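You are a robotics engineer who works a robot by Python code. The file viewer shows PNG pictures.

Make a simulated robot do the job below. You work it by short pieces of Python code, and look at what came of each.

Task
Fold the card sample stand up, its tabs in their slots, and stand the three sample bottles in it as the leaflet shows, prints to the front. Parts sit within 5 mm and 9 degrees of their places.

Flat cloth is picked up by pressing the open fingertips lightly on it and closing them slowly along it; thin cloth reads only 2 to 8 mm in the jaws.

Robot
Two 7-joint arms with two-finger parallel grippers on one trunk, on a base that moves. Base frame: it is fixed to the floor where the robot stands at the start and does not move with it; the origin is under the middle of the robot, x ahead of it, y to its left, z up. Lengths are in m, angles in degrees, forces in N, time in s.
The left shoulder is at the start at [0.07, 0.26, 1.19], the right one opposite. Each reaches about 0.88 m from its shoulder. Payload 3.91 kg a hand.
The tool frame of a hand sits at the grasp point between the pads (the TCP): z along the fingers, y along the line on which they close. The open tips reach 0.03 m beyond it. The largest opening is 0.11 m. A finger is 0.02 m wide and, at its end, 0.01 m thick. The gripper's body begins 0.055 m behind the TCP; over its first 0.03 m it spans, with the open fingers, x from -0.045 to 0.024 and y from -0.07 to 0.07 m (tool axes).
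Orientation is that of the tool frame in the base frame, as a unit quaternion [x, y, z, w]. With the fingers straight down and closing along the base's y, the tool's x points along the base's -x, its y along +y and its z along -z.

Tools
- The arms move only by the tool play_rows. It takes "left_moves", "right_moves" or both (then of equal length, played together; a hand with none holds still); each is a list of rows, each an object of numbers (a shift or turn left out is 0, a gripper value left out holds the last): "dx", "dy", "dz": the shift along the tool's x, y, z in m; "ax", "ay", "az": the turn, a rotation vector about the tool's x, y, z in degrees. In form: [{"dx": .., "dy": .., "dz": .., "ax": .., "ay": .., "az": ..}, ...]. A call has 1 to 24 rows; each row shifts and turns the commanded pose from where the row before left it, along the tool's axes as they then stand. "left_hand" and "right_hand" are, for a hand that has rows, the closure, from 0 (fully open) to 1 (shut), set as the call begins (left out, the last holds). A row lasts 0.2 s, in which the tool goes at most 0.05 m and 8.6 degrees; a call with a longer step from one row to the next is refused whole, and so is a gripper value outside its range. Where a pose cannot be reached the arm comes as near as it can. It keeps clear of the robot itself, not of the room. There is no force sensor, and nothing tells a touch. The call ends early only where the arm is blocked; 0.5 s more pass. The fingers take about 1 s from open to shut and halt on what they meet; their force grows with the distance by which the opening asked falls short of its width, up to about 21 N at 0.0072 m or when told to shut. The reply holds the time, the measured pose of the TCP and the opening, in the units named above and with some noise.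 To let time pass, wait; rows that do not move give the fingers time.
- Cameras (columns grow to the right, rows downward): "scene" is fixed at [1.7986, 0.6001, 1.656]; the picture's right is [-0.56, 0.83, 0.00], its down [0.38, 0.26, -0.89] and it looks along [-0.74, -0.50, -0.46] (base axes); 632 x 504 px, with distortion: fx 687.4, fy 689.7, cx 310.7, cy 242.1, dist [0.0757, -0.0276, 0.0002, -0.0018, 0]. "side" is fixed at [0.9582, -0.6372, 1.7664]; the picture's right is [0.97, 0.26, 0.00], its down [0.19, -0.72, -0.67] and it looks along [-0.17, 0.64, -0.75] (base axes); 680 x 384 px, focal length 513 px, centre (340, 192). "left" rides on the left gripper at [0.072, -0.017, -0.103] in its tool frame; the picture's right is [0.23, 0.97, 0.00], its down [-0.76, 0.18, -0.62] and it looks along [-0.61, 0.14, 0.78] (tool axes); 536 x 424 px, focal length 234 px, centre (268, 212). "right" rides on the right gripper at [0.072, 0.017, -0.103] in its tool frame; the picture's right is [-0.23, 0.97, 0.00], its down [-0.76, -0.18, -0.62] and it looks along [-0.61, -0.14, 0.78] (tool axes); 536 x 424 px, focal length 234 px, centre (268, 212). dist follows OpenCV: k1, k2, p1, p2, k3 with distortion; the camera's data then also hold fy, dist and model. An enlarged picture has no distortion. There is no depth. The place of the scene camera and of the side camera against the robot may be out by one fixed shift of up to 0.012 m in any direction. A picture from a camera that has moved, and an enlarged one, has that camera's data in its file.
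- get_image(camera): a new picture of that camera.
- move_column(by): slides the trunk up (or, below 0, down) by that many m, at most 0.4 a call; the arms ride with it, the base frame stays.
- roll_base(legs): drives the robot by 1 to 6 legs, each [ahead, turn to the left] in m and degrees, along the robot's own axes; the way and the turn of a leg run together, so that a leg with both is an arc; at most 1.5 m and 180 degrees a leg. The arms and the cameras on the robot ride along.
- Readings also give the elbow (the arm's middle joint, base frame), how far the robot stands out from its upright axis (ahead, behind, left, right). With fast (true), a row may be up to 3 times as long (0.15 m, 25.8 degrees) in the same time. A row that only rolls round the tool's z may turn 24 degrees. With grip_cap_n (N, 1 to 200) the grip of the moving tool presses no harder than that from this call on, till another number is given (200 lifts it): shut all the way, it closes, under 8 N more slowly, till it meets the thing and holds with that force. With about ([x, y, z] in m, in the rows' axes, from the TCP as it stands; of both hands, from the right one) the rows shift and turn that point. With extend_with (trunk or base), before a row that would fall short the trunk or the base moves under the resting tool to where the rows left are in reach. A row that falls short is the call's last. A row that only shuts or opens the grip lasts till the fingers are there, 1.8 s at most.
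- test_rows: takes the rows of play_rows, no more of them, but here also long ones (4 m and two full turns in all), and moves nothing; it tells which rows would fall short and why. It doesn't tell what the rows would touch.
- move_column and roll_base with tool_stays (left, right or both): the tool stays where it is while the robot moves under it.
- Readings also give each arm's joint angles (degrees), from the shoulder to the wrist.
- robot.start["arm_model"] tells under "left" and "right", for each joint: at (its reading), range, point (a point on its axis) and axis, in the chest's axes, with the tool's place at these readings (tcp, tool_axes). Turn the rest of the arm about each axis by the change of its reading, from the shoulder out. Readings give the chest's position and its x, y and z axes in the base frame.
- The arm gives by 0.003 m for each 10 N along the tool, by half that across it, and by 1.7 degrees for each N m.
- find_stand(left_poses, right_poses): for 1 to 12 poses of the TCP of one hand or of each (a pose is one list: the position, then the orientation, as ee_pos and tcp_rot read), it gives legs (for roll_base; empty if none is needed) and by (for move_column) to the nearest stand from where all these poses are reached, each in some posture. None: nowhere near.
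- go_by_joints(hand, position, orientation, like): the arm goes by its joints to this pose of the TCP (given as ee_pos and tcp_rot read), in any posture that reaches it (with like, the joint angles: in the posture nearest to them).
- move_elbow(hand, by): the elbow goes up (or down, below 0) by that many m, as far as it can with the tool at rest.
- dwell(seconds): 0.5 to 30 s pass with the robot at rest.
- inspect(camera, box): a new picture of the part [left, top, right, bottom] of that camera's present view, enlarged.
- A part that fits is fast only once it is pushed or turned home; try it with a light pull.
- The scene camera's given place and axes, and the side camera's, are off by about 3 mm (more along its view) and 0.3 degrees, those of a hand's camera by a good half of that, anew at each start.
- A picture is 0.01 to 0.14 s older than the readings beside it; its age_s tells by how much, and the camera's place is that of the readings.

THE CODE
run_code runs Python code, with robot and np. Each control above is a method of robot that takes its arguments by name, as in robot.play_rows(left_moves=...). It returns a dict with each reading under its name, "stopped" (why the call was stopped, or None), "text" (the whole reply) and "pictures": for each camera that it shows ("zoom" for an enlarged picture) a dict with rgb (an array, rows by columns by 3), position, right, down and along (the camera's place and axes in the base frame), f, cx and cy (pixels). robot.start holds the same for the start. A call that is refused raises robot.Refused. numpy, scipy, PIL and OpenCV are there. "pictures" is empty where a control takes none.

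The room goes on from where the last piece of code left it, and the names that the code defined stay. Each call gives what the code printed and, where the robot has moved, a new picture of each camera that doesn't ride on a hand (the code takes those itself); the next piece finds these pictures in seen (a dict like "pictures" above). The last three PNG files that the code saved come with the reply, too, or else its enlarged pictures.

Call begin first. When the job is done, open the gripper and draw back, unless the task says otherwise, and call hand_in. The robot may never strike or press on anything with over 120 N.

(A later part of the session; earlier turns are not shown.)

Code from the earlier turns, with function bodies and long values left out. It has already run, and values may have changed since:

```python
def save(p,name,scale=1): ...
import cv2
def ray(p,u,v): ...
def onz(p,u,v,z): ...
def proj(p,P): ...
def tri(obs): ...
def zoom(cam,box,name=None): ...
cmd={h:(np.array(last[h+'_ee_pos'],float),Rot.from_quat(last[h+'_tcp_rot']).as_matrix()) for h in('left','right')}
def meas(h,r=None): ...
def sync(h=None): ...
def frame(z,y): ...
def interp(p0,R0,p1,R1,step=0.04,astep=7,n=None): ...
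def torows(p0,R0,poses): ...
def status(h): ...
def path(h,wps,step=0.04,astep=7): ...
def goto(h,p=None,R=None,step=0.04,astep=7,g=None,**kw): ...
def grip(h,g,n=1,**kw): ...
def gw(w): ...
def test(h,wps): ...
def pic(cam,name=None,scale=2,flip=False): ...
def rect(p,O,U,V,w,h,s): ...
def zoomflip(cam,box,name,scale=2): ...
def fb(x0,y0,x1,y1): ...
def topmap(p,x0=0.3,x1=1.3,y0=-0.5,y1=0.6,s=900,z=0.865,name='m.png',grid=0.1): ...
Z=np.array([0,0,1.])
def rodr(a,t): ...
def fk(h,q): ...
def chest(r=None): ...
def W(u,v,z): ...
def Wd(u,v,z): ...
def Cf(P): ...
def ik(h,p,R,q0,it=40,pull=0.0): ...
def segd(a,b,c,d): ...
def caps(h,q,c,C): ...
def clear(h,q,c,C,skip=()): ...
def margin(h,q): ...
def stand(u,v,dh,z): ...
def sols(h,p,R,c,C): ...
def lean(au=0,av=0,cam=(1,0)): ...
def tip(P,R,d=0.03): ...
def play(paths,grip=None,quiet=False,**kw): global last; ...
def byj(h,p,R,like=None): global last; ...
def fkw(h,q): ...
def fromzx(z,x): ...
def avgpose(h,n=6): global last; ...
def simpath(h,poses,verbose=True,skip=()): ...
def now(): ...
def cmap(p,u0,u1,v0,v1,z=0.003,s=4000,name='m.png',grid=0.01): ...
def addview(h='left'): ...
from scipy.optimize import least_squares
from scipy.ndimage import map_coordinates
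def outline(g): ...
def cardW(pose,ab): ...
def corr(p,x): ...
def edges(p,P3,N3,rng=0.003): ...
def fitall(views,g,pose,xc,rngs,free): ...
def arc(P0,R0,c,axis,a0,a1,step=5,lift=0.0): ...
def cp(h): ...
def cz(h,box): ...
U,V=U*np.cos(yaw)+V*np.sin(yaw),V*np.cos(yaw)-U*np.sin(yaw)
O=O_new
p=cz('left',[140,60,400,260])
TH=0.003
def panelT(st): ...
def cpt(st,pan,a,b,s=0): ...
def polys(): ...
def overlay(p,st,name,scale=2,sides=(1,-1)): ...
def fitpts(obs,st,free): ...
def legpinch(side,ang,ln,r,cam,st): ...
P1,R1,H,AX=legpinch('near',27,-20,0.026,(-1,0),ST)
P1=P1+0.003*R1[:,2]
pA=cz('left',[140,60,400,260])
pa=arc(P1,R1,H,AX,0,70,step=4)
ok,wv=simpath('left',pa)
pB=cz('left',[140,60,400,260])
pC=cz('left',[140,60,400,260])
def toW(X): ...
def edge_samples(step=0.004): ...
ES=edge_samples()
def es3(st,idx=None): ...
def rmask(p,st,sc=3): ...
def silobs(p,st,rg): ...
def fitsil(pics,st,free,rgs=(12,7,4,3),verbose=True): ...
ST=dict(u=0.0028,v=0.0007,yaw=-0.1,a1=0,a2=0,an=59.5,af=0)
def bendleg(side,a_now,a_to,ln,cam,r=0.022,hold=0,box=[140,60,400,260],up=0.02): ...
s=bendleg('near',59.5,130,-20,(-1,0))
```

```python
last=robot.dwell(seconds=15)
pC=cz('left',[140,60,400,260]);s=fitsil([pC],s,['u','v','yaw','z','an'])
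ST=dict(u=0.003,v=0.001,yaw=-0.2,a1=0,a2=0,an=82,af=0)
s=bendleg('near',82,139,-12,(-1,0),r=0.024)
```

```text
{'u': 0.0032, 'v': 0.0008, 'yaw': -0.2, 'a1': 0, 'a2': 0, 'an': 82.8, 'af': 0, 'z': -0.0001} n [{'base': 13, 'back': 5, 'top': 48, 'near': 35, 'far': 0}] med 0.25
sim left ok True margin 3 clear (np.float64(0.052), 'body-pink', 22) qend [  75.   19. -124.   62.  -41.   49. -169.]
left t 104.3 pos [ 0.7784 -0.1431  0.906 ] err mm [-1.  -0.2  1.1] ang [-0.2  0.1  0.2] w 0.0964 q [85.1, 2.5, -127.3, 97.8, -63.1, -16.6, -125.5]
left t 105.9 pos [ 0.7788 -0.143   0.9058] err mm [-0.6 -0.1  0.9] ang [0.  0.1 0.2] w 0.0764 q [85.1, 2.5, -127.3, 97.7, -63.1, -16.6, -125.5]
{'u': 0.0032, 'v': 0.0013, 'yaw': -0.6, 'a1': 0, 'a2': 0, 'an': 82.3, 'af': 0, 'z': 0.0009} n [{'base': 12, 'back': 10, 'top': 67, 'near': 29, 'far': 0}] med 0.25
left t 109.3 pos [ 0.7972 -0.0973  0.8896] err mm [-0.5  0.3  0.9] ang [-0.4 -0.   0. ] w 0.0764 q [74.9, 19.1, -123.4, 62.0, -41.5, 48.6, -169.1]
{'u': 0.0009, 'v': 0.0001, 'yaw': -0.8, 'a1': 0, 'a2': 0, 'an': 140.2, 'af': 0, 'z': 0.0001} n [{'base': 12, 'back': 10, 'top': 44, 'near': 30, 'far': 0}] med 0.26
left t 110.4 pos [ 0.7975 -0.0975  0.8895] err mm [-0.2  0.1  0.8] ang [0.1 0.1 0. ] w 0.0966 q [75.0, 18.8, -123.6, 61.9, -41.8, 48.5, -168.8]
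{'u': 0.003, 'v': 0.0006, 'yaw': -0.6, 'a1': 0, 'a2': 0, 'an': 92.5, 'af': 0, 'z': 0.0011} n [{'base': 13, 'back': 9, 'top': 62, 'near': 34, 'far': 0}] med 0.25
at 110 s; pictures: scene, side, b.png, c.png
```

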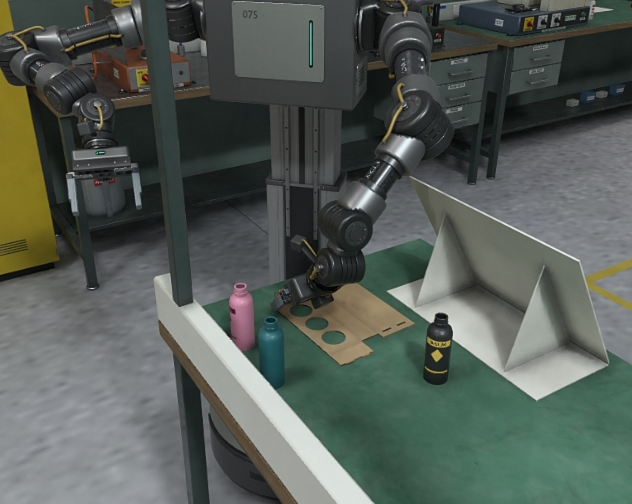

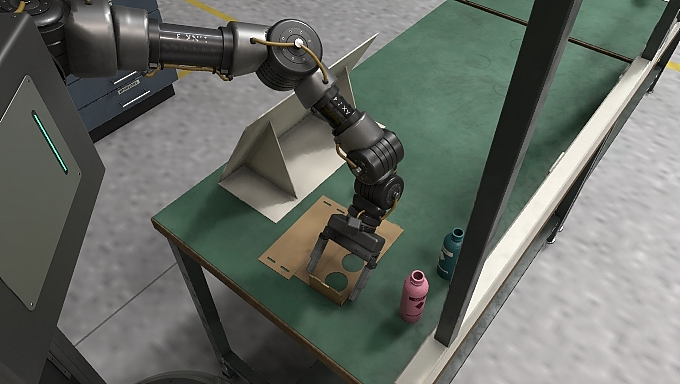

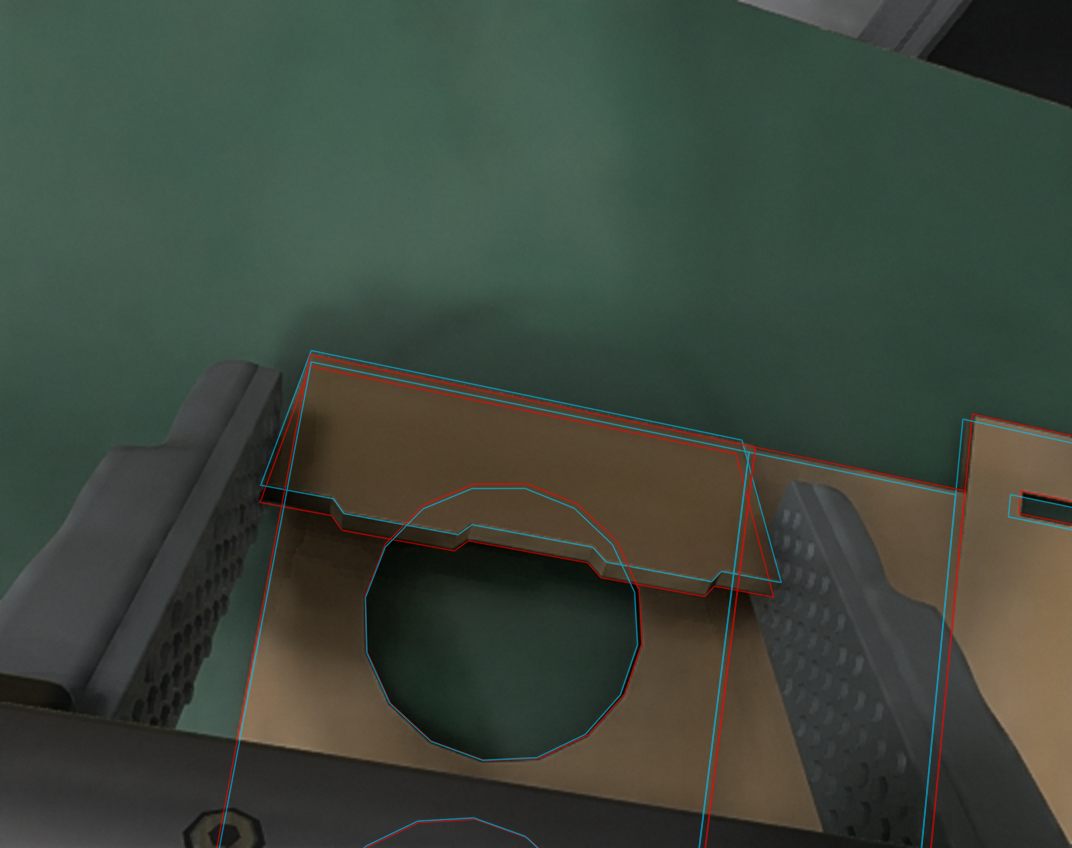

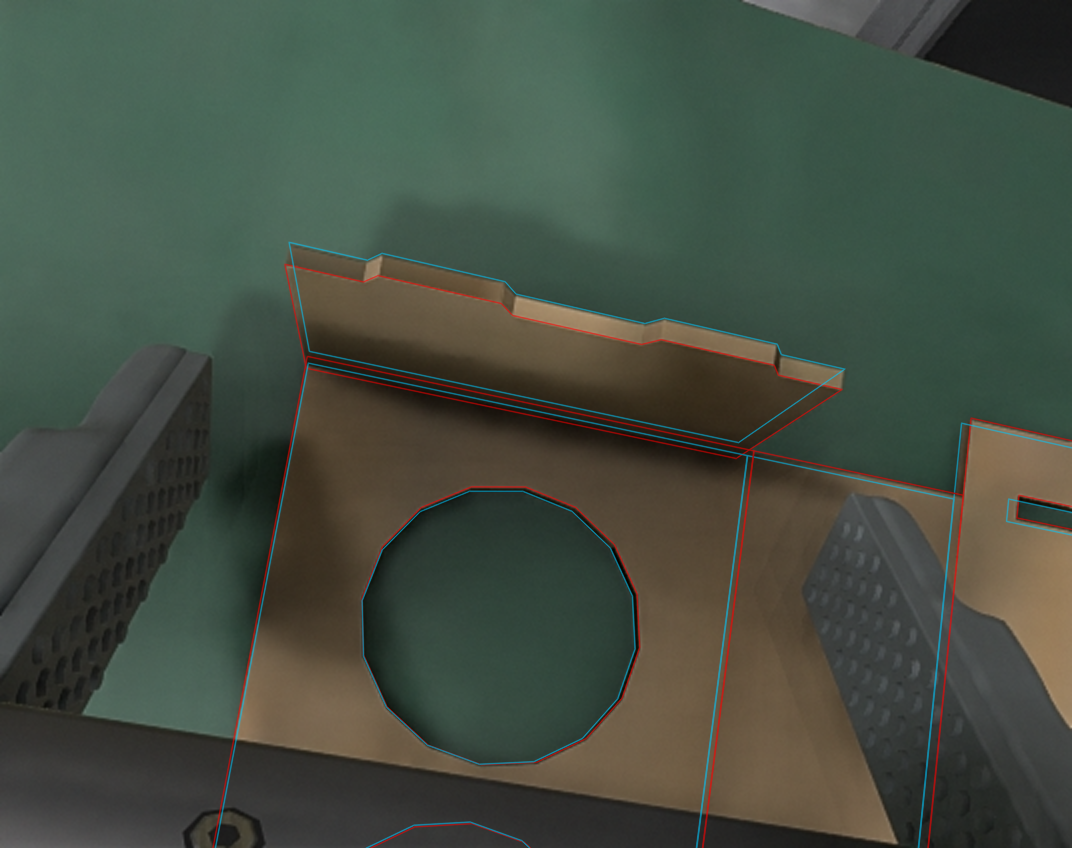

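```python
ST=dict(u=0.003,v=0.0007,yaw=-0.5,a1=0,a2=0,an=91.5,af=0)
pa0=path('left',[(cmd['left'][0]+0.07*Z,None),(W(-0.05,0.16,0.14),lean(10,0,(-1,0))),(W(0.03,0.15,0.14),lean(0,0,(0,1))),(W(0.12,0.168,0.11),lean(0,0,(1,0)))],astep=8)
simpath('left',pa0)
P1,R1,H,AX=legpinch('far',0,0,0.027,(1,0),ST)
pb=pa0+interp(*pa0[-1],P1,R1)
for a in(30,40,45,50): simpath('left',pb+arc(P1,R1,H,AX,0,a))
for ln in(25,35,45):
    P2,R2,H,AX=legpinch('far',20,ln,0.028,(1,0),ST)
    simpath('left',pb+interp(P1,R1,P2,R2));simpath('left',pb+interp(P1,R1,P2,R2)+arc(P2,R2,H,AX,0,80))
```

```text
sim left ok True margin 6 clear (np.float64(0.058), 'body-pink', 0) qend [  82.   26. -105.   67.  -71.    0.    0.]
sim left ok True margin 6 clear (np.float64(0.033), 'cam-black', 32) qend [  74.   19. -110.   73.  -70.  -37.   17.]
sim left ok True margin 6 clear (np.float64(0.033), 'cam-black', 32) qend [  72.   14. -112.   73.  -76.  -46.   26.]
sim left ok True margin 4 clear (np.float64(0.033), 'cam-black', 32) qend [  71.   12. -114.   71.  -80.  -51.   31.]
sim left ok False margin 1 clear (np.float64(0.033), 'cam-black', 32) qend [  70.    8. -117.   69.  -83.  -54.   37.]
sim left ok False margin 1 clear (np.float64(0.008), 'cam-black', 35) qend [  73.    9. -146.   20.  -33.   70.    6.]
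sim left ok False margin 1 clear (np.float64(0.008), 'cam-black', 35) qend [  74.   -3. -136.   71.  -83.  -42.   55.]
sim left ok False margin 1 clear (np.float64(0.007), 'cam-black', 35) qend [  65.    9. -146.    3.   -1.   90.   33.]
sim left ok False margin 1 clear (np.float64(0.007), 'cam-black', 35) qend [  75.    7. -123.   76.  -82.  -44.   43.]
sim left ok False margin 1 clear (np.float64(-0.004), 'cam-black', 39) qend [  65.   12. -146.    7.   -0.   95.   32.]
sim left ok False margin 1 clear (np.float64(-0.004), 'cam-black', 39) qend [  74.   15. -111.   78.  -79.  -42.   30.]
at 110 s; pictures: none, as the robot has not moved
```

```python
def simh(h,poses,c,C,q=None,skip=(),label=''):
    if q is None:
        S=sols(h,*poses[0],c,C)
        if not S: print(label,'none');return
        q=min(S,key=lambda s:np.linalg.norm(s[:6]-np.array(last[h+'_joint angles'])[:6]))
    worst=(9,'');mm=999;okk=True
    for i,(p,R) in enumerate(poses):
        q,ok=ik(h,C.T@(p-c),C.T@R,q,pull=0.02,it=15);d=clear(h,q,c,C,skip);okk&=bool(ok);mm=min(mm,margin(h,q))
        if d[0]<worst[0]: worst=(round(float(d[0]),3),d[1],i)
    print(label,'ok',okk,'margin',round(mm),worst,np.round(q));return q
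c0,C0=chest();print(Cf(c0))
for dh,dz in[(-10,0),(-20,0),(-30,0),(-20,-0.06),(-20,0.05)]:
    C=rodr(Z,np.radians(dh))@C0;c=c0+dz*Z
    P2,R2,H,AX=legpinch('far',20,25,0.028,(1,0),ST)
    ps=interp(P1,R1,P2,R2)
    q=simh('left',ps,c,C,label=str((dh,dz)))
    simh('left',arc(P2,R2,H,AX,0,70),c,C,q,label='    ')
```

```text
[-0.4888 -0.0975  0.5103]
(-10, 0) ok True margin 20 (0.007, 'cam-black', 3) [  73.   27. -120.   32.  -64.   46.  -21.]
     ok False margin 1 (0.008, 'cam-black', 0) [  77.   17. -130.   87.  -83.  -42.   57.]
(-20, 0) ok True margin 22 (0.007, 'cam-black', 3) [  71.   50. -108.   54.  -62.   33.  -15.]
     ok False margin 1 (0.008, 'cam-black', 0) [  79.   26. -137.   98.  -83.  -41.   70.]
(-30, 0) ok True margin 29 (0.007, 'cam-black', 3) [  66.   67. -106.   66.  -55.   30.  -10.]
     ok False margin 1 (0.008, 'cam-black', 0) [  78.   36. -141.  106.  -83.  -43.   80.]
(-20, -0.06) ok True margin 18 (0.007, 'cam-black', 3) [  79.   55. -109.   64.  -66.   31.  -11.]
     ok True margin 1 (0.008, 'cam-black', 0) [  90.   24. -144.  109.  -83.  -35.   77.]
(-20, 0.05) ok True margin 26 (0.007, 'cam-black', 3) [  65.   43. -111.   41.  -58.   38.  -18.]
     ok False margin 1 (0.008, 'cam-black', 0) [  66.   29. -122.   87.  -83.  -50.   58.]
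at 110 s; pictures: none, as the robot has not moved
```

```python
print('table edge',Cf(onz(pC,740/2,0,O[2])),Cf(onz(pC,1071/2,108/2,O[2])))
P1,R1,H,AX=legpinch('near',91.5,0,0.018,(-1,0),ST)
pa=path('left',[(cmd['left'][0]+0.02*Z,None),(P1+0.02*Z,R1),(P1,R1)],astep=6)
pd=interp(P1,R1,P1+0.001*Z-0.04*U,R1,step=0.005)
simpath('left',pa+pd)
assert play({'left':pa});grip('left',1.0,n=3,grip_cap_n=14)
assert play({'left':pd});goto('left',cmd['left'][0]-0.001*Z)
grip('left',gw(0.096),n=4)
goto('left',cmd['left'][0]+0.07*Z)
p=cz('left',[110,0,420,245]);ST['u']-=0.04
ST=fitsil([p],ST,['u','v','yaw','z','an']);overlay(p,ST,'c.png')
```

```text
table edge [-0.2024  0.1394  0.    ] [-0.1989  0.0621  0.    ]
sim left ok True margin 5 clear (np.float64(0.054), 'body-pink', 3) qend [  80.    9. -118.   97.  -62.  -13. -134.]
left t 113.0 pos [ 0.7832 -0.1329  0.9008] err mm [-0.5 -0.   1. ] ang [-0.5  0.3  0.3] w 0.0966 q [84.0, 11.3, -124.4, 95.1, -54.5, -8.4, -138.4]
left t 114.6 pos [ 0.7834 -0.1328  0.9012] err mm [-0.3  0.1  1.4] ang [-0.5  0.2  0.2] w 0.0764 q [84.1, 11.4, -124.4, 95.1, -54.6, -8.3, -138.5]
left t 116.7 pos [ 0.7697 -0.1696  0.9027] err mm [1.2 0.3 1.9] ang [-0.5  0.2  0.2] w 0.0764 q [83.2, 7.7, -123.1, 97.8, -56.6, -10.7, -132.4]
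left t 117.2 pos [ 0.7694 -0.1707  0.901 ] err mm [ 0.9 -0.8  1.2] ang [-0.4  0.2  0. ] w 0.0764 q [83.0, 7.7, -123.2, 97.8, -56.5, -10.9, -132.4]
left t 118.4 pos [ 0.7683 -0.1687  0.9024] err mm [-0.2  1.2  2.6] ang [-0.3  0.2  0.2] w 0.0966 q [83.0, 7.8, -123.2, 97.8, -56.5, -10.9, -132.5]
left t 119.3 pos [ 0.7678 -0.1676  0.9716] err mm [-0.7  2.3  1.8] ang [-0.4  0.3  0.2] w 0.0966 q [91.5, 9.1, -120.2, 106.5, -60.2, -6.4, -126.0]
{'u': -0.0382, 'v': 0.0017, 'yaw': -0.7, 'a1': 0, 'a2': 0, 'an': 92.1, 'af': 0, 'z': 0.0012} n [{'base': 54, 'back': 10, 'top': 152, 'near': 34, 'far': 0}] med 0.26
at 119 s; pictures: scene, side, c.png
```

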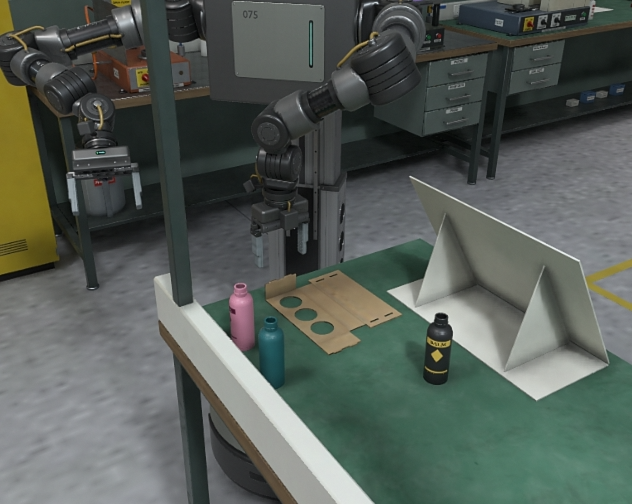

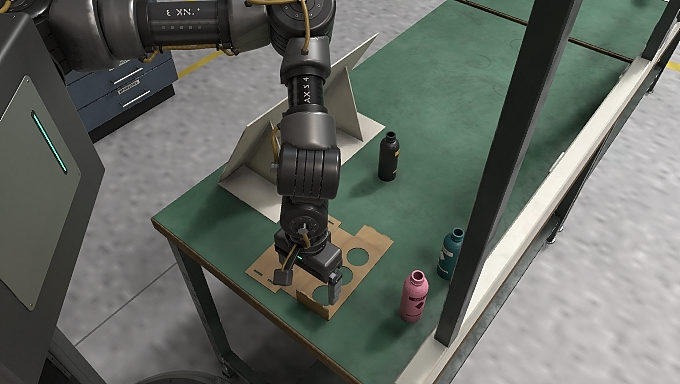

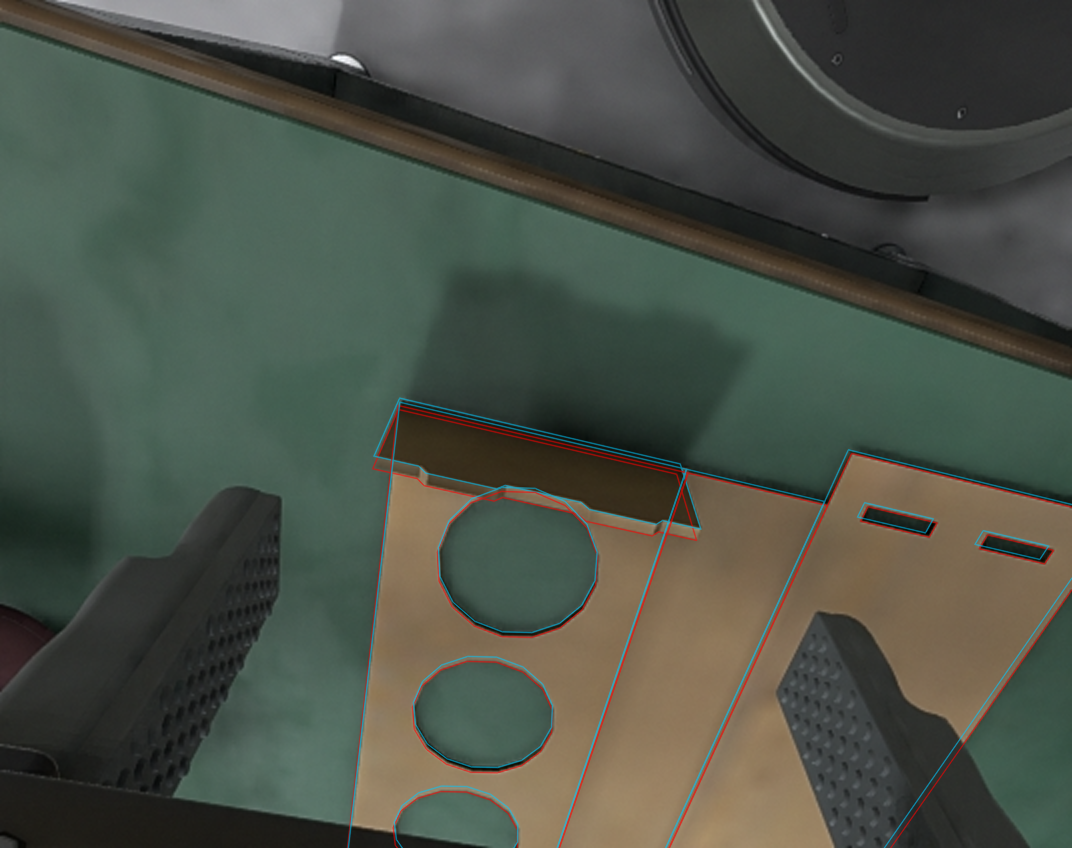

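```python
ST['z']=0
P1,R1,H,AX=legpinch('far',0,0,0.027,(1,0),ST)
pa0=path('left',[(W(-0.08,0.15,0.14),None),(W(0.0,0.14,0.14),lean(0,0,(0,1))),(P1+0.06*Z,R1)],astep=8)
simpath('left',pa0)
pb=pa0+interp(*pa0[-1],P1,R1)
for a in(40,45,50): simpath('left',pb+arc(P1,R1,H,AX,0,a))
for ln in(15,20,25,30):
    P2,R2,H2_,AX=legpinch('far',20,ln,0.028,(1,0),ST)
    simpath('left',pb+interp(P1,R1,P2,R2));simpath('left',pb+interp(P1,R1,P2,R2)+arc(P2,R2,H2_,AX,0,ln+42))
play({'left':pa0})
p=cz('left',[110,0,420,245]);s=fitsil([p],ST,['u','v','yaw','z']);overlay(p,s,'c.png')
```

```text
sim left ok True margin 15 clear (np.float64(0.081), 'body-teal', 25) qend [  80.   26. -105.   72.  -69.   -2.    6.]
sim left ok True margin 2 clear (np.float64(0.053), 'body-pink', 35) qend [  73.   10. -117.   76.  -82.  -44.   38.]
sim left ok False margin 1 clear (np.float64(0.051), 'body-pink', 36) qend [  73.    5. -123.   75.  -83.  -44.   46.]
sim left ok False margin 1 clear (np.float64(0.05), 'body-pink', 37) qend [  74.   -1. -132.   73.  -83.  -41.   53.]
sim left ok True margin 15 clear (np.float64(0.034), 'cam-black', 30) qend [  74.   19. -108.   46.  -66.   19.  -12.]
sim left ok False margin 1 clear (np.float64(0.034), 'cam-black', 30) qend [  76.    5. -124.   79.  -83.  -40.   48.]
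sim left ok True margin 15 clear (np.float64(0.026), 'cam-black', 30) qend [  74.   15. -113.   34.  -68.   32.  -18.]
sim left ok False margin 1 clear (np.float64(0.026), 'cam-black', 30) qend [  76.    5. -124.   80.  -83.  -40.   48.]
sim left ok True margin 15 clear (np.float64(0.02), 'cam-black', 31) qend [  73.    9. -129.   24.  -62.   53.  -17.]
sim left ok False margin 1 clear (np.float64(0.02), 'cam-black', 31) qend [  76.    4. -125.   80.  -83.  -39.   49.]
sim left ok True margin 4 clear (np.float64(0.016), 'cam-black', 32) qend [  72.    8. -143.   21.  -48.   69.   -6.]
sim left ok False margin 1 clear (np.float64(0.016), 'cam-black', 32) qend [  77.    4. -126.   80.  -83.  -39.   50.]
left t 125.4 pos [0.8503 0.0374 0.9418] err mm [-0.4  2.7  0. ] ang [-0.3  0.4  0.1] w 0.0966 q [79.4, 25.7, -103.0, 70.9, -70.4, -3.0, 4.8]
{'u': -0.0371, 'v': 0.0003, 'yaw': -0.7, 'a1': 0, 'a2': 0, 'an': 92.1, 'af': 0, 'z': 0.002} n [{'base': 23, 'back': 5, 'top': 77, 'near': 0, 'far': 42}] med 0.16
at 125 s; pictures: scene, side, c.png
```

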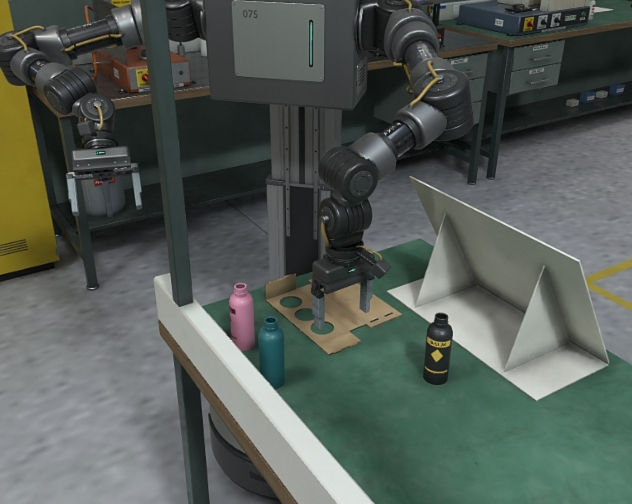

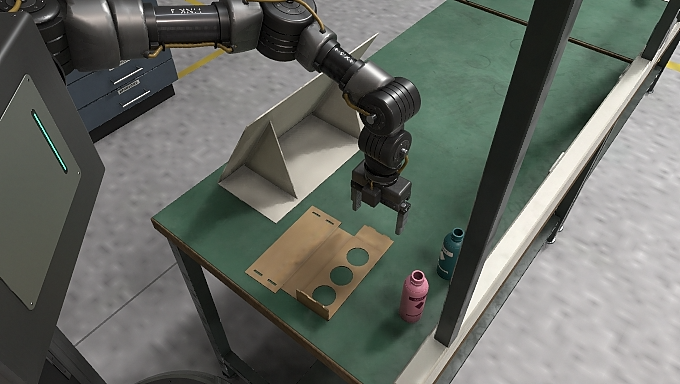

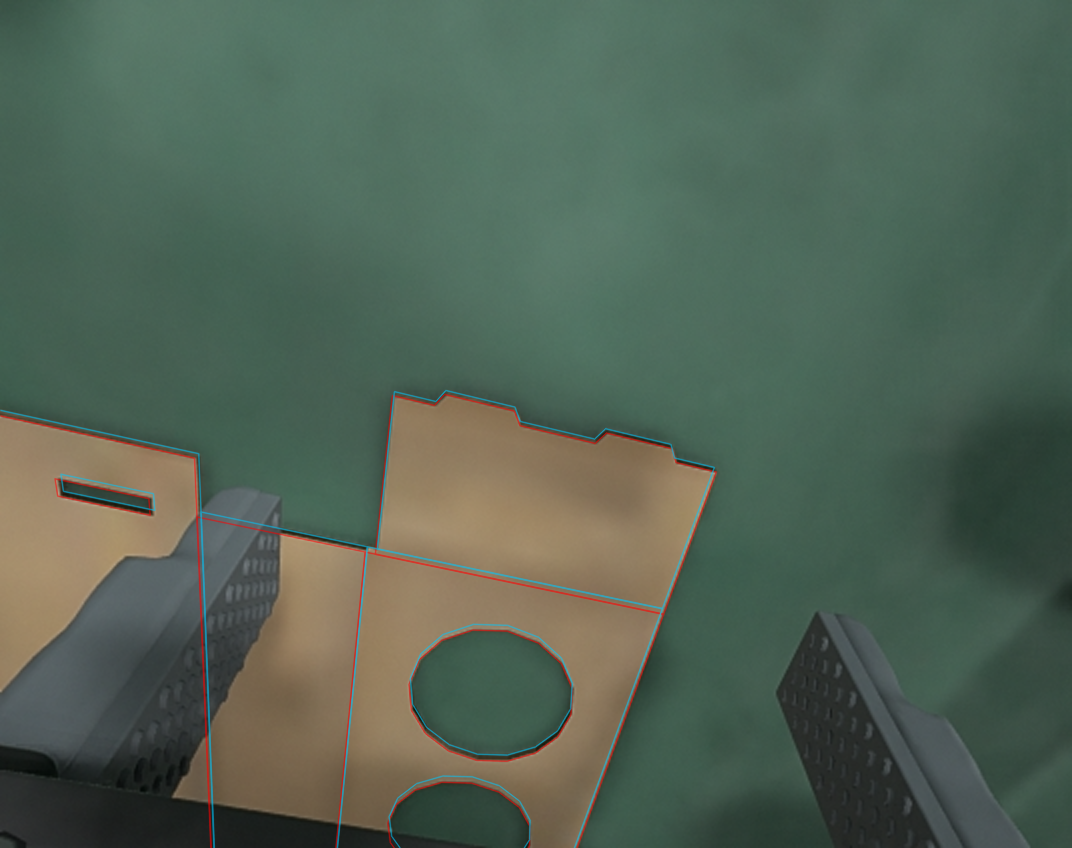

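```python
ST.update(u=-0.0376,v=0.001,yaw=-0.7)
P1,R1,H,AX=legpinch('far',0,0,0.027,(1,0),ST);P1=P1-0.0015*Z
goto('left',P1+0.004*Z,R1)
for dz in [2,1,0,-1,-2,-3]:
    goto('left',P1+dz*0.001*Z,R1,quiet=True)
    e=(meas('left')[0]-cmd['left'][0])*1000;zm=Cf(meas('left')[0])[2]
    print(dz,np.round(Cf(meas('left')[0])*1000,1),np.round(e,1))
    if e[2]>2.2 and dz<=0: break
grip('left',1.0,n=3,grip_cap_n=14)
assert 0.074<last['left_gripper_width']<0.079
ar=arc(P1,R1,H,AX,0,38,step=4);simpath('left',ar)
play({'left':ar})
box=[140,60,400,260]
pB=cz('left',box);sB=fitsil([pB],dict(ST,af=38),['u','v','yaw','z','af']);overlay(pB,sB,'b.png')
grip('left',gw(0.096),n=4)
pC=cz('left',box);sC=fitsil([pC],dict(sB,af=15),['u','v','yaw','z','af'],rgs=(20,12,7,4,3));overlay(pC,sC,'c.png')
```

```text
left t 126.3 pos [0.8505 0.0374 0.8873] err mm [0.1 1.9 3. ] ang [-0.3  0.4 -0. ] w 0.0966 q [75.3, 23.1, -107.1, 64.3, -63.9, -2.2, 1.5]
2 [ 89.7 167.4  33. ] [0.3 0.9 1. ]
1 [ 90.  166.9  31. ] [-0.1  1.4  0. ]
0 [ 90.3 166.5  31.5] [-0.3  1.8  1.5]
-1 [ 88.8 166.5  29. ] [-0.9  0.4  0. ]
-2 [ 88.8 166.9  28.7] [-0.5  0.3  0.7]
-3 [ 88.8 166.8  28.5] [-0.6  0.3  1.5]
left t 130.5 pos [0.8497 0.0354 0.8789] err mm [-0.7 -0.1  1.6] ang [-0.4  0.3  0.1] w 0.0766 q [74.6, 22.6, -107.0, 63.1, -63.2, -2.2, 1.0]
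sim left ok True margin 4 clear (np.float64(0.055), 'body-pink', 9) qend [  73.   11. -116.   77.  -80.  -43.   36.]
left t 132.8 pos [0.842  0.0154 0.8934] err mm [0.2 1.5 2.5] ang [-0.6  0.4  0.4] w 0.0766 q [75.3, 10.5, -119.5, 78.0, -77.5, -39.7, 37.3]
{'u': -0.0381, 'v': -0.0004, 'yaw': -0.7, 'a1': 0, 'a2': 0, 'an': 92.1, 'af': 36.1, 'z': 0.002} n [{'base': 0, 'back': 0, 'top': 21, 'near': 0, 'far': 24}] med 0.21
left t 134.2 pos [0.8421 0.0159 0.893 ] err mm [0.3 2.  2.1] ang [-0.6  0.4  0.4] w 0.0964 q [75.3, 10.4, -119.5, 77.8, -77.6, -39.6, 37.2]
{'u': -0.0385, 'v': -0.0015, 'yaw': -0.6, 'a1': 0, 'a2': 0, 'an': 92.1, 'af': 12.6, 'z': 0.0015} n [{'base': 0, 'back': 6, 'top': 18, 'near': 0, 'far': 52}] med 0.21
at 134 s; pictures: scene, side, b.png, c.png
```

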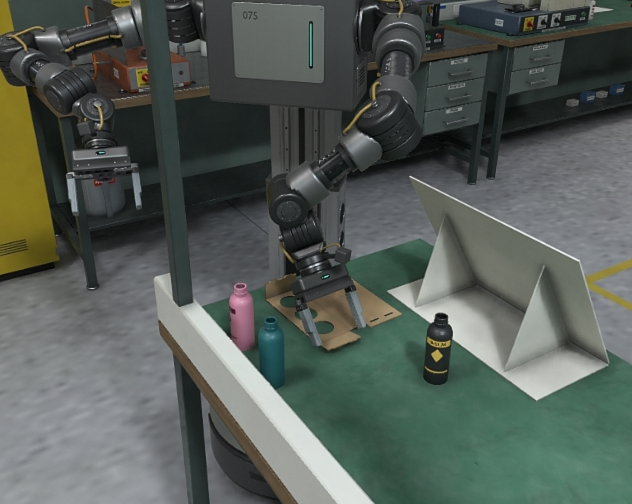

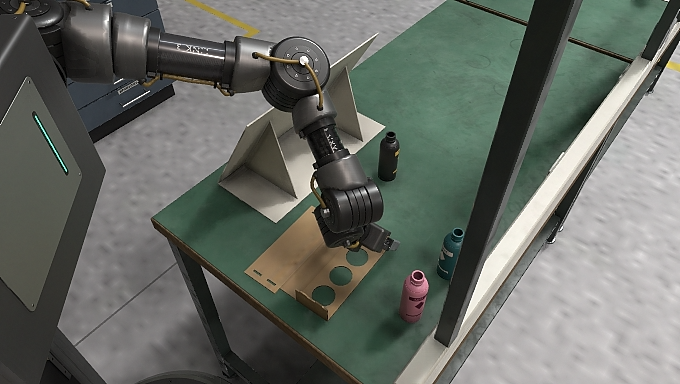

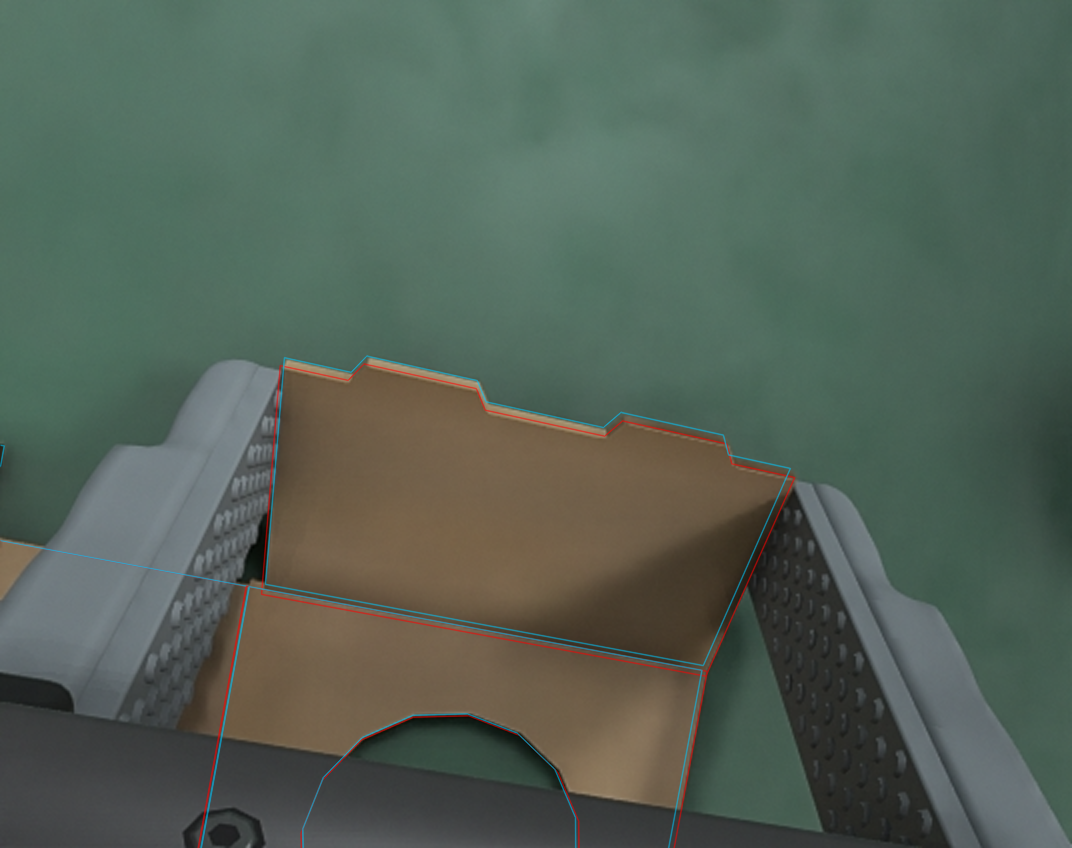

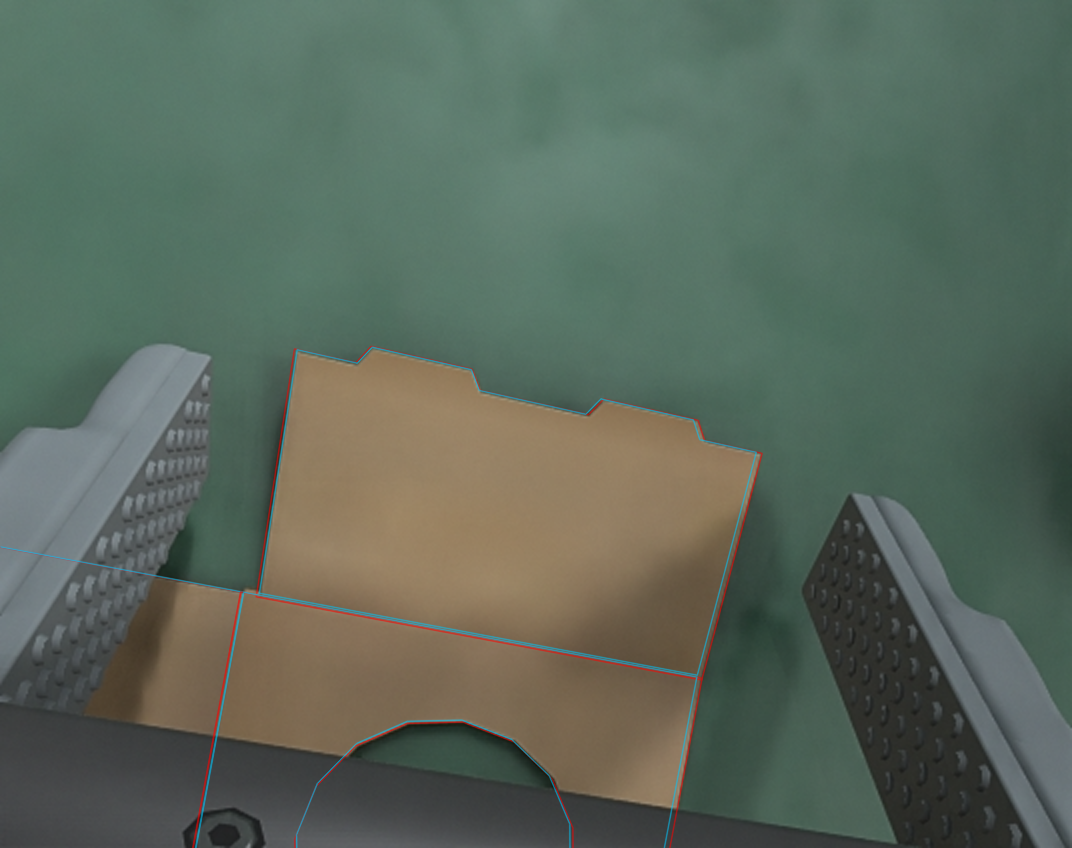

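```python
def bendleg(side,a_now,a_to,ln,cam,r=0.022,hold=0,box=[140,60,400,260],up=0.015,deep=0.0):
    global ST
    P1,R1,H,AX=legpinch(side,a_now,ln,r,cam,ST);P1=P1+deep*R1[:,2]
    print('corners z',Cf(P1+R1@np.array([0.01,0,0.03]))[2],Cf(P1+R1@np.array([-0.01,0,0.03]))[2])
    pa=path('left',[(cmd['left'][0]+up*Z,None),(P1+up*Z,R1),(P1,R1)],astep=6)
    ar=arc(P1,R1,H,AX,0,a_to-a_now,step=4,lift=-0.0005)
    ok,wv=simpath('left',pa+ar);assert ok and wv[0]>0.012
    assert play({'left':pa},quiet=True)
    grip('left',1.0,n=3,grip_cap_n=14)
    assert 0.074<last['left_gripper_width']<0.079
    key='an' if side=='near' else 'af'
    pA=cz('left',box);fitsil([pA],dict(ST,**{key:a_now}),['u','v','yaw','z',key])
    assert play({'left':ar})
    pB=cz('left',box);sB=fitsil([pB],dict(ST,**{key:a_to}),['u','v','yaw','z',key]);overlay(pB,sB,'b.png')
    grip('left',gw(0.096),n=4,quiet=True)
    pC=cz('left',box);sC=fitsil([pC],dict(sB,**{key:0.76*a_to-15}),['u','v','yaw','z',key],rgs=(20,12,7,4,3));overlay(pC,sC,'c.png')
    ST=dict(sC,z=0)
    return sC
ST.update(u=-0.0382,v=0.0,af=12.6)
s=bendleg('far',12.6,12.6+60,22,(1,0),r=0.028,deep=0.003)
```

```text
corners z 0.0010803932612436506 0.008572525129561859
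sim left ok True margin 1 clear (np.float64(0.022), 'cam-black', 10) qend [  74.   10. -117.   80.  -83.  -42.   41.]
left t 138.9 pos [0.853  0.0465 0.8842] err mm [-0.   1.5  1.3] ang [-0.4  0.   0.1] w 0.0764 q [75.0, 13.9, -122.4, 33.6, -61.7, 41.6, -14.0]
{'u': -0.0377, 'v': -0.0004, 'yaw': -0.8, 'a1': 0, 'a2': 0, 'an': 92.1, 'af': 12.0, 'z': 0.0003} n [{'base': 3, 'back': 2, 'top': 78, 'near': 0, 'far': 21}] med 0.16
left t 142.4 pos [0.8377 0.005  0.901 ] err mm [1.4 2.5 1.7] ang [-0.4  0.1 -0.1] w 0.0764 q [77.3, 8.8, -122.0, 81.2, -79.3, -38.0, 42.5]
{'u': -0.0392, 'v': -0.0014, 'yaw': -0.5, 'a1': 0, 'a2': 0, 'an': 92.1, 'af': 64.9, 'z': 0.0003} n [{'base': 5, 'back': 2, 'top': 36, 'near': 0, 'far': 23}] med 0.19
{'u': -0.0409, 'v': -0.0009, 'yaw': -0.1, 'a1': 0, 'a2': 0, 'an': 92.1, 'af': 33.9, 'z': 0.0017} n [{'base': 1, 'back': 2, 'top': 35, 'near': 0, 'far': 35}] med 0.2
at 144 s; pictures: scene, side, b.png, c.png
```

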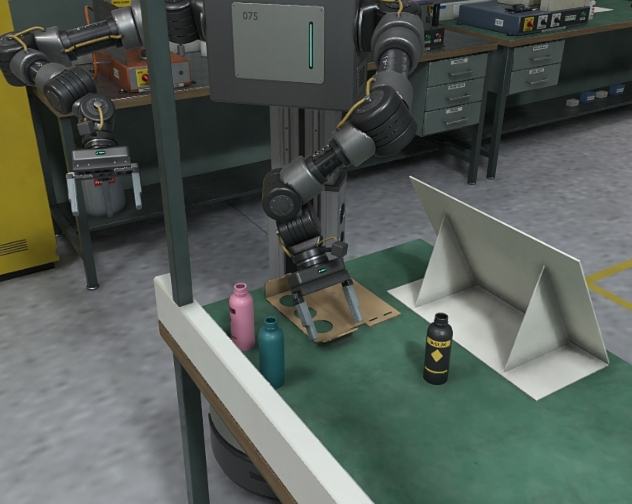

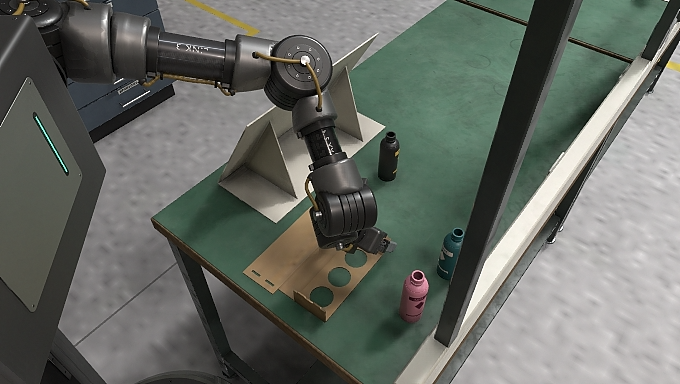

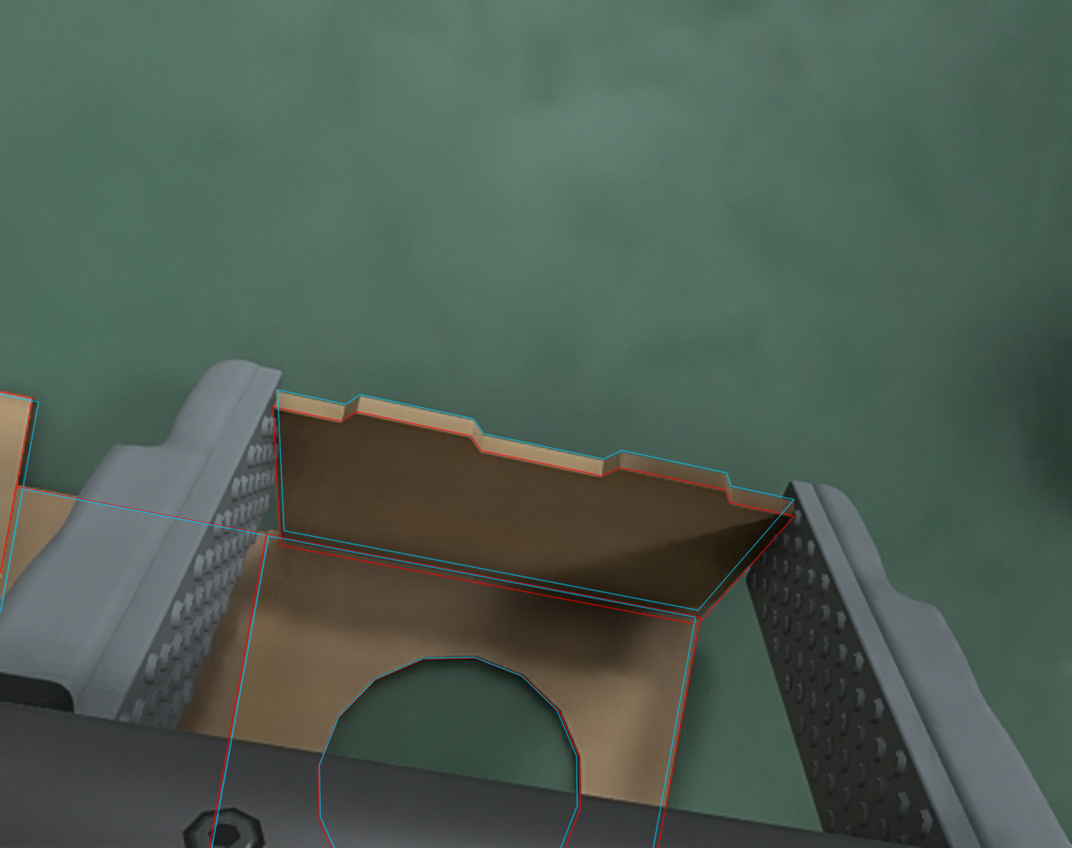

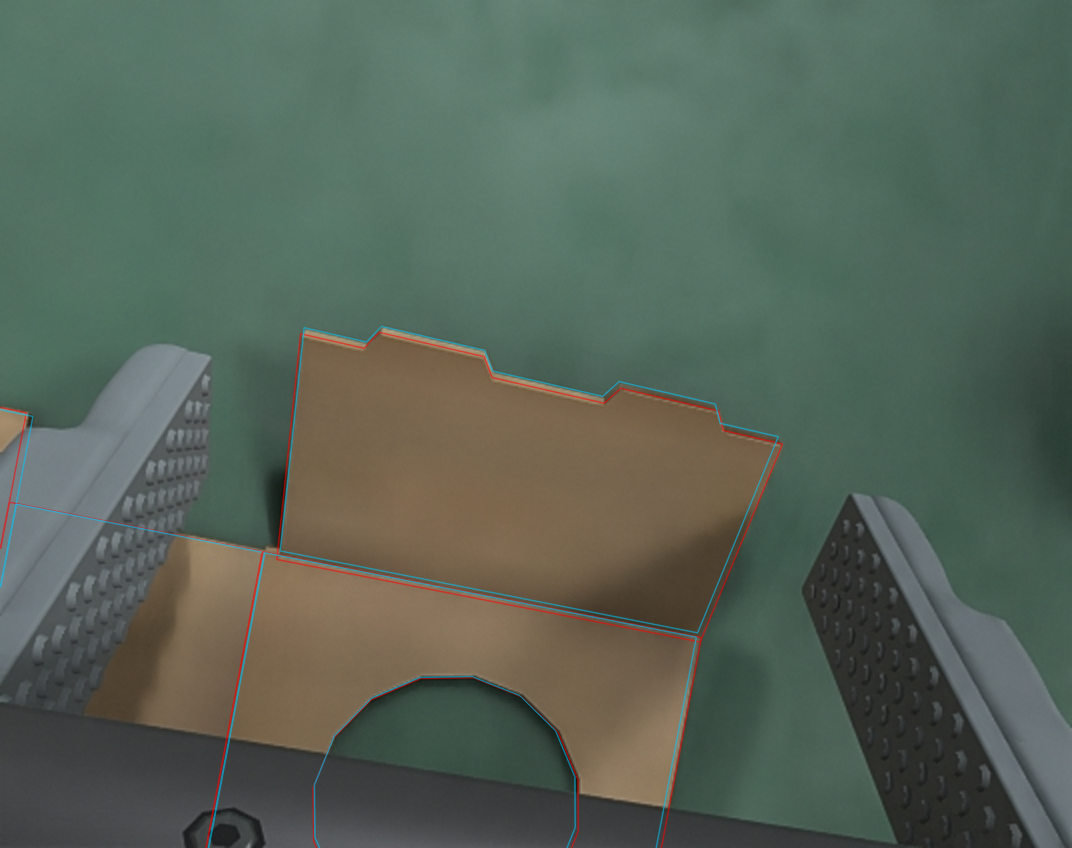

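```python
ST.update(yaw=-0.3)
s=bendleg('far',33.5,33.5+61,23,(1,0),r=0.022,deep=0.002)
s=bendleg('far',ST['af'],ST['af']+61,23,(1,0),r=0.020,deep=0.0)
```

```text
corners z 0.007894292685067583 0.015708915254853073
sim left ok True margin 1 clear (np.float64(0.03), 'cam-black', 12) qend [  75.    8. -120.   81.  -83.  -40.   44.]
left t 148.1 pos [0.849  0.0353 0.8909] err mm [0.4 1.5 1.2] ang [-0.3  0.4  0.1] w 0.0764 q [76.1, 15.5, -121.8, 39.2, -60.6, 40.0, -10.8]
{'u': -0.041, 'v': -0.0011, 'yaw': -0.3, 'a1': 0, 'a2': 0, 'an': 92.1, 'af': 34.6, 'z': 0.0003} n [{'base': 4, 'back': 5, 'top': 107, 'near': 0, 'far': 18}] med 0.2
left t 151.8 pos [ 0.8319 -0.0088  0.8998] err mm [1.4 2.1 4.5] ang [-0.3  0.1  0.2] w 0.0764 q [78.0, 6.4, -125.2, 82.3, -78.6, -36.3, 46.1]
{'u': -0.0404, 'v': -0.0016, 'yaw': -0.1, 'a1': 0, 'a2': 0, 'an': 92.1, 'af': 91.4, 'z': 0.0005} n [{'base': 5, 'back': 5, 'top': 45, 'near': 0, 'far': 18}] med 0.19
{'u': -0.0411, 'v': -0.0004, 'yaw': 0.1, 'a1': 0, 'a2': 0, 'an': 92.1, 'af': 55.3, 'z': 0.001} n [{'base': 4, 'back': 2, 'top': 44, 'near': 0, 'far': 35}] med 0.16
corners z 0.01402677190089019 0.02184139447067568
sim left ok True margin 1 clear (np.float64(0.037), 'cam-black', 12) qend [  75.    6. -121.   82.  -83.  -40.   46.]
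left t 157.5 pos [0.8464 0.0289 0.8954] err mm [-0.6  2.5 -0.4] ang [-0.6  0.3  0. ] w 0.0765 q [77.5, 17.3, -120.4, 44.5, -60.3, 37.8, -8.8]
{'u': -0.0411, 'v': -0.0023, 'yaw': 0.3, 'a1': 0, 'a2': 0, 'an': 92.1, 'af': 54.9, 'z': 0.0017} n [{'base': 4, 'back': 6, 'top': 107, 'near': 0, 'far': 13}] med 0.2
left t 161.1 pos [ 0.8281 -0.0171  0.8988] err mm [0.3 3.1 5.9] ang [ 0.1 -0.2  0.2] w 0.0765 q [77.8, 5.3, -125.5, 83.1, -79.9, -36.7, 48.4]
{'u': -0.0407, 'v': -0.0015, 'yaw': 0.4, 'a1': 0, 'a2': 0, 'an': 92.1, 'af': 112.9, 'z': 0.0002} n [{'base': 6, 'back': 6, 'top': 46, 'near': 0, 'far': 26}] med 0.18
{'u': -0.0406, 'v': -0.0007, 'yaw': 0.2, 'a1': 0, 'a2': 0, 'an': 92.1, 'af': 71.2, 'z': 0.0009} n [{'base': 5, 'back': 6, 'top': 49, 'near': 0, 'far': 34}] med 0.18
at 162 s; pictures: scene, side, b.png, c.png
```

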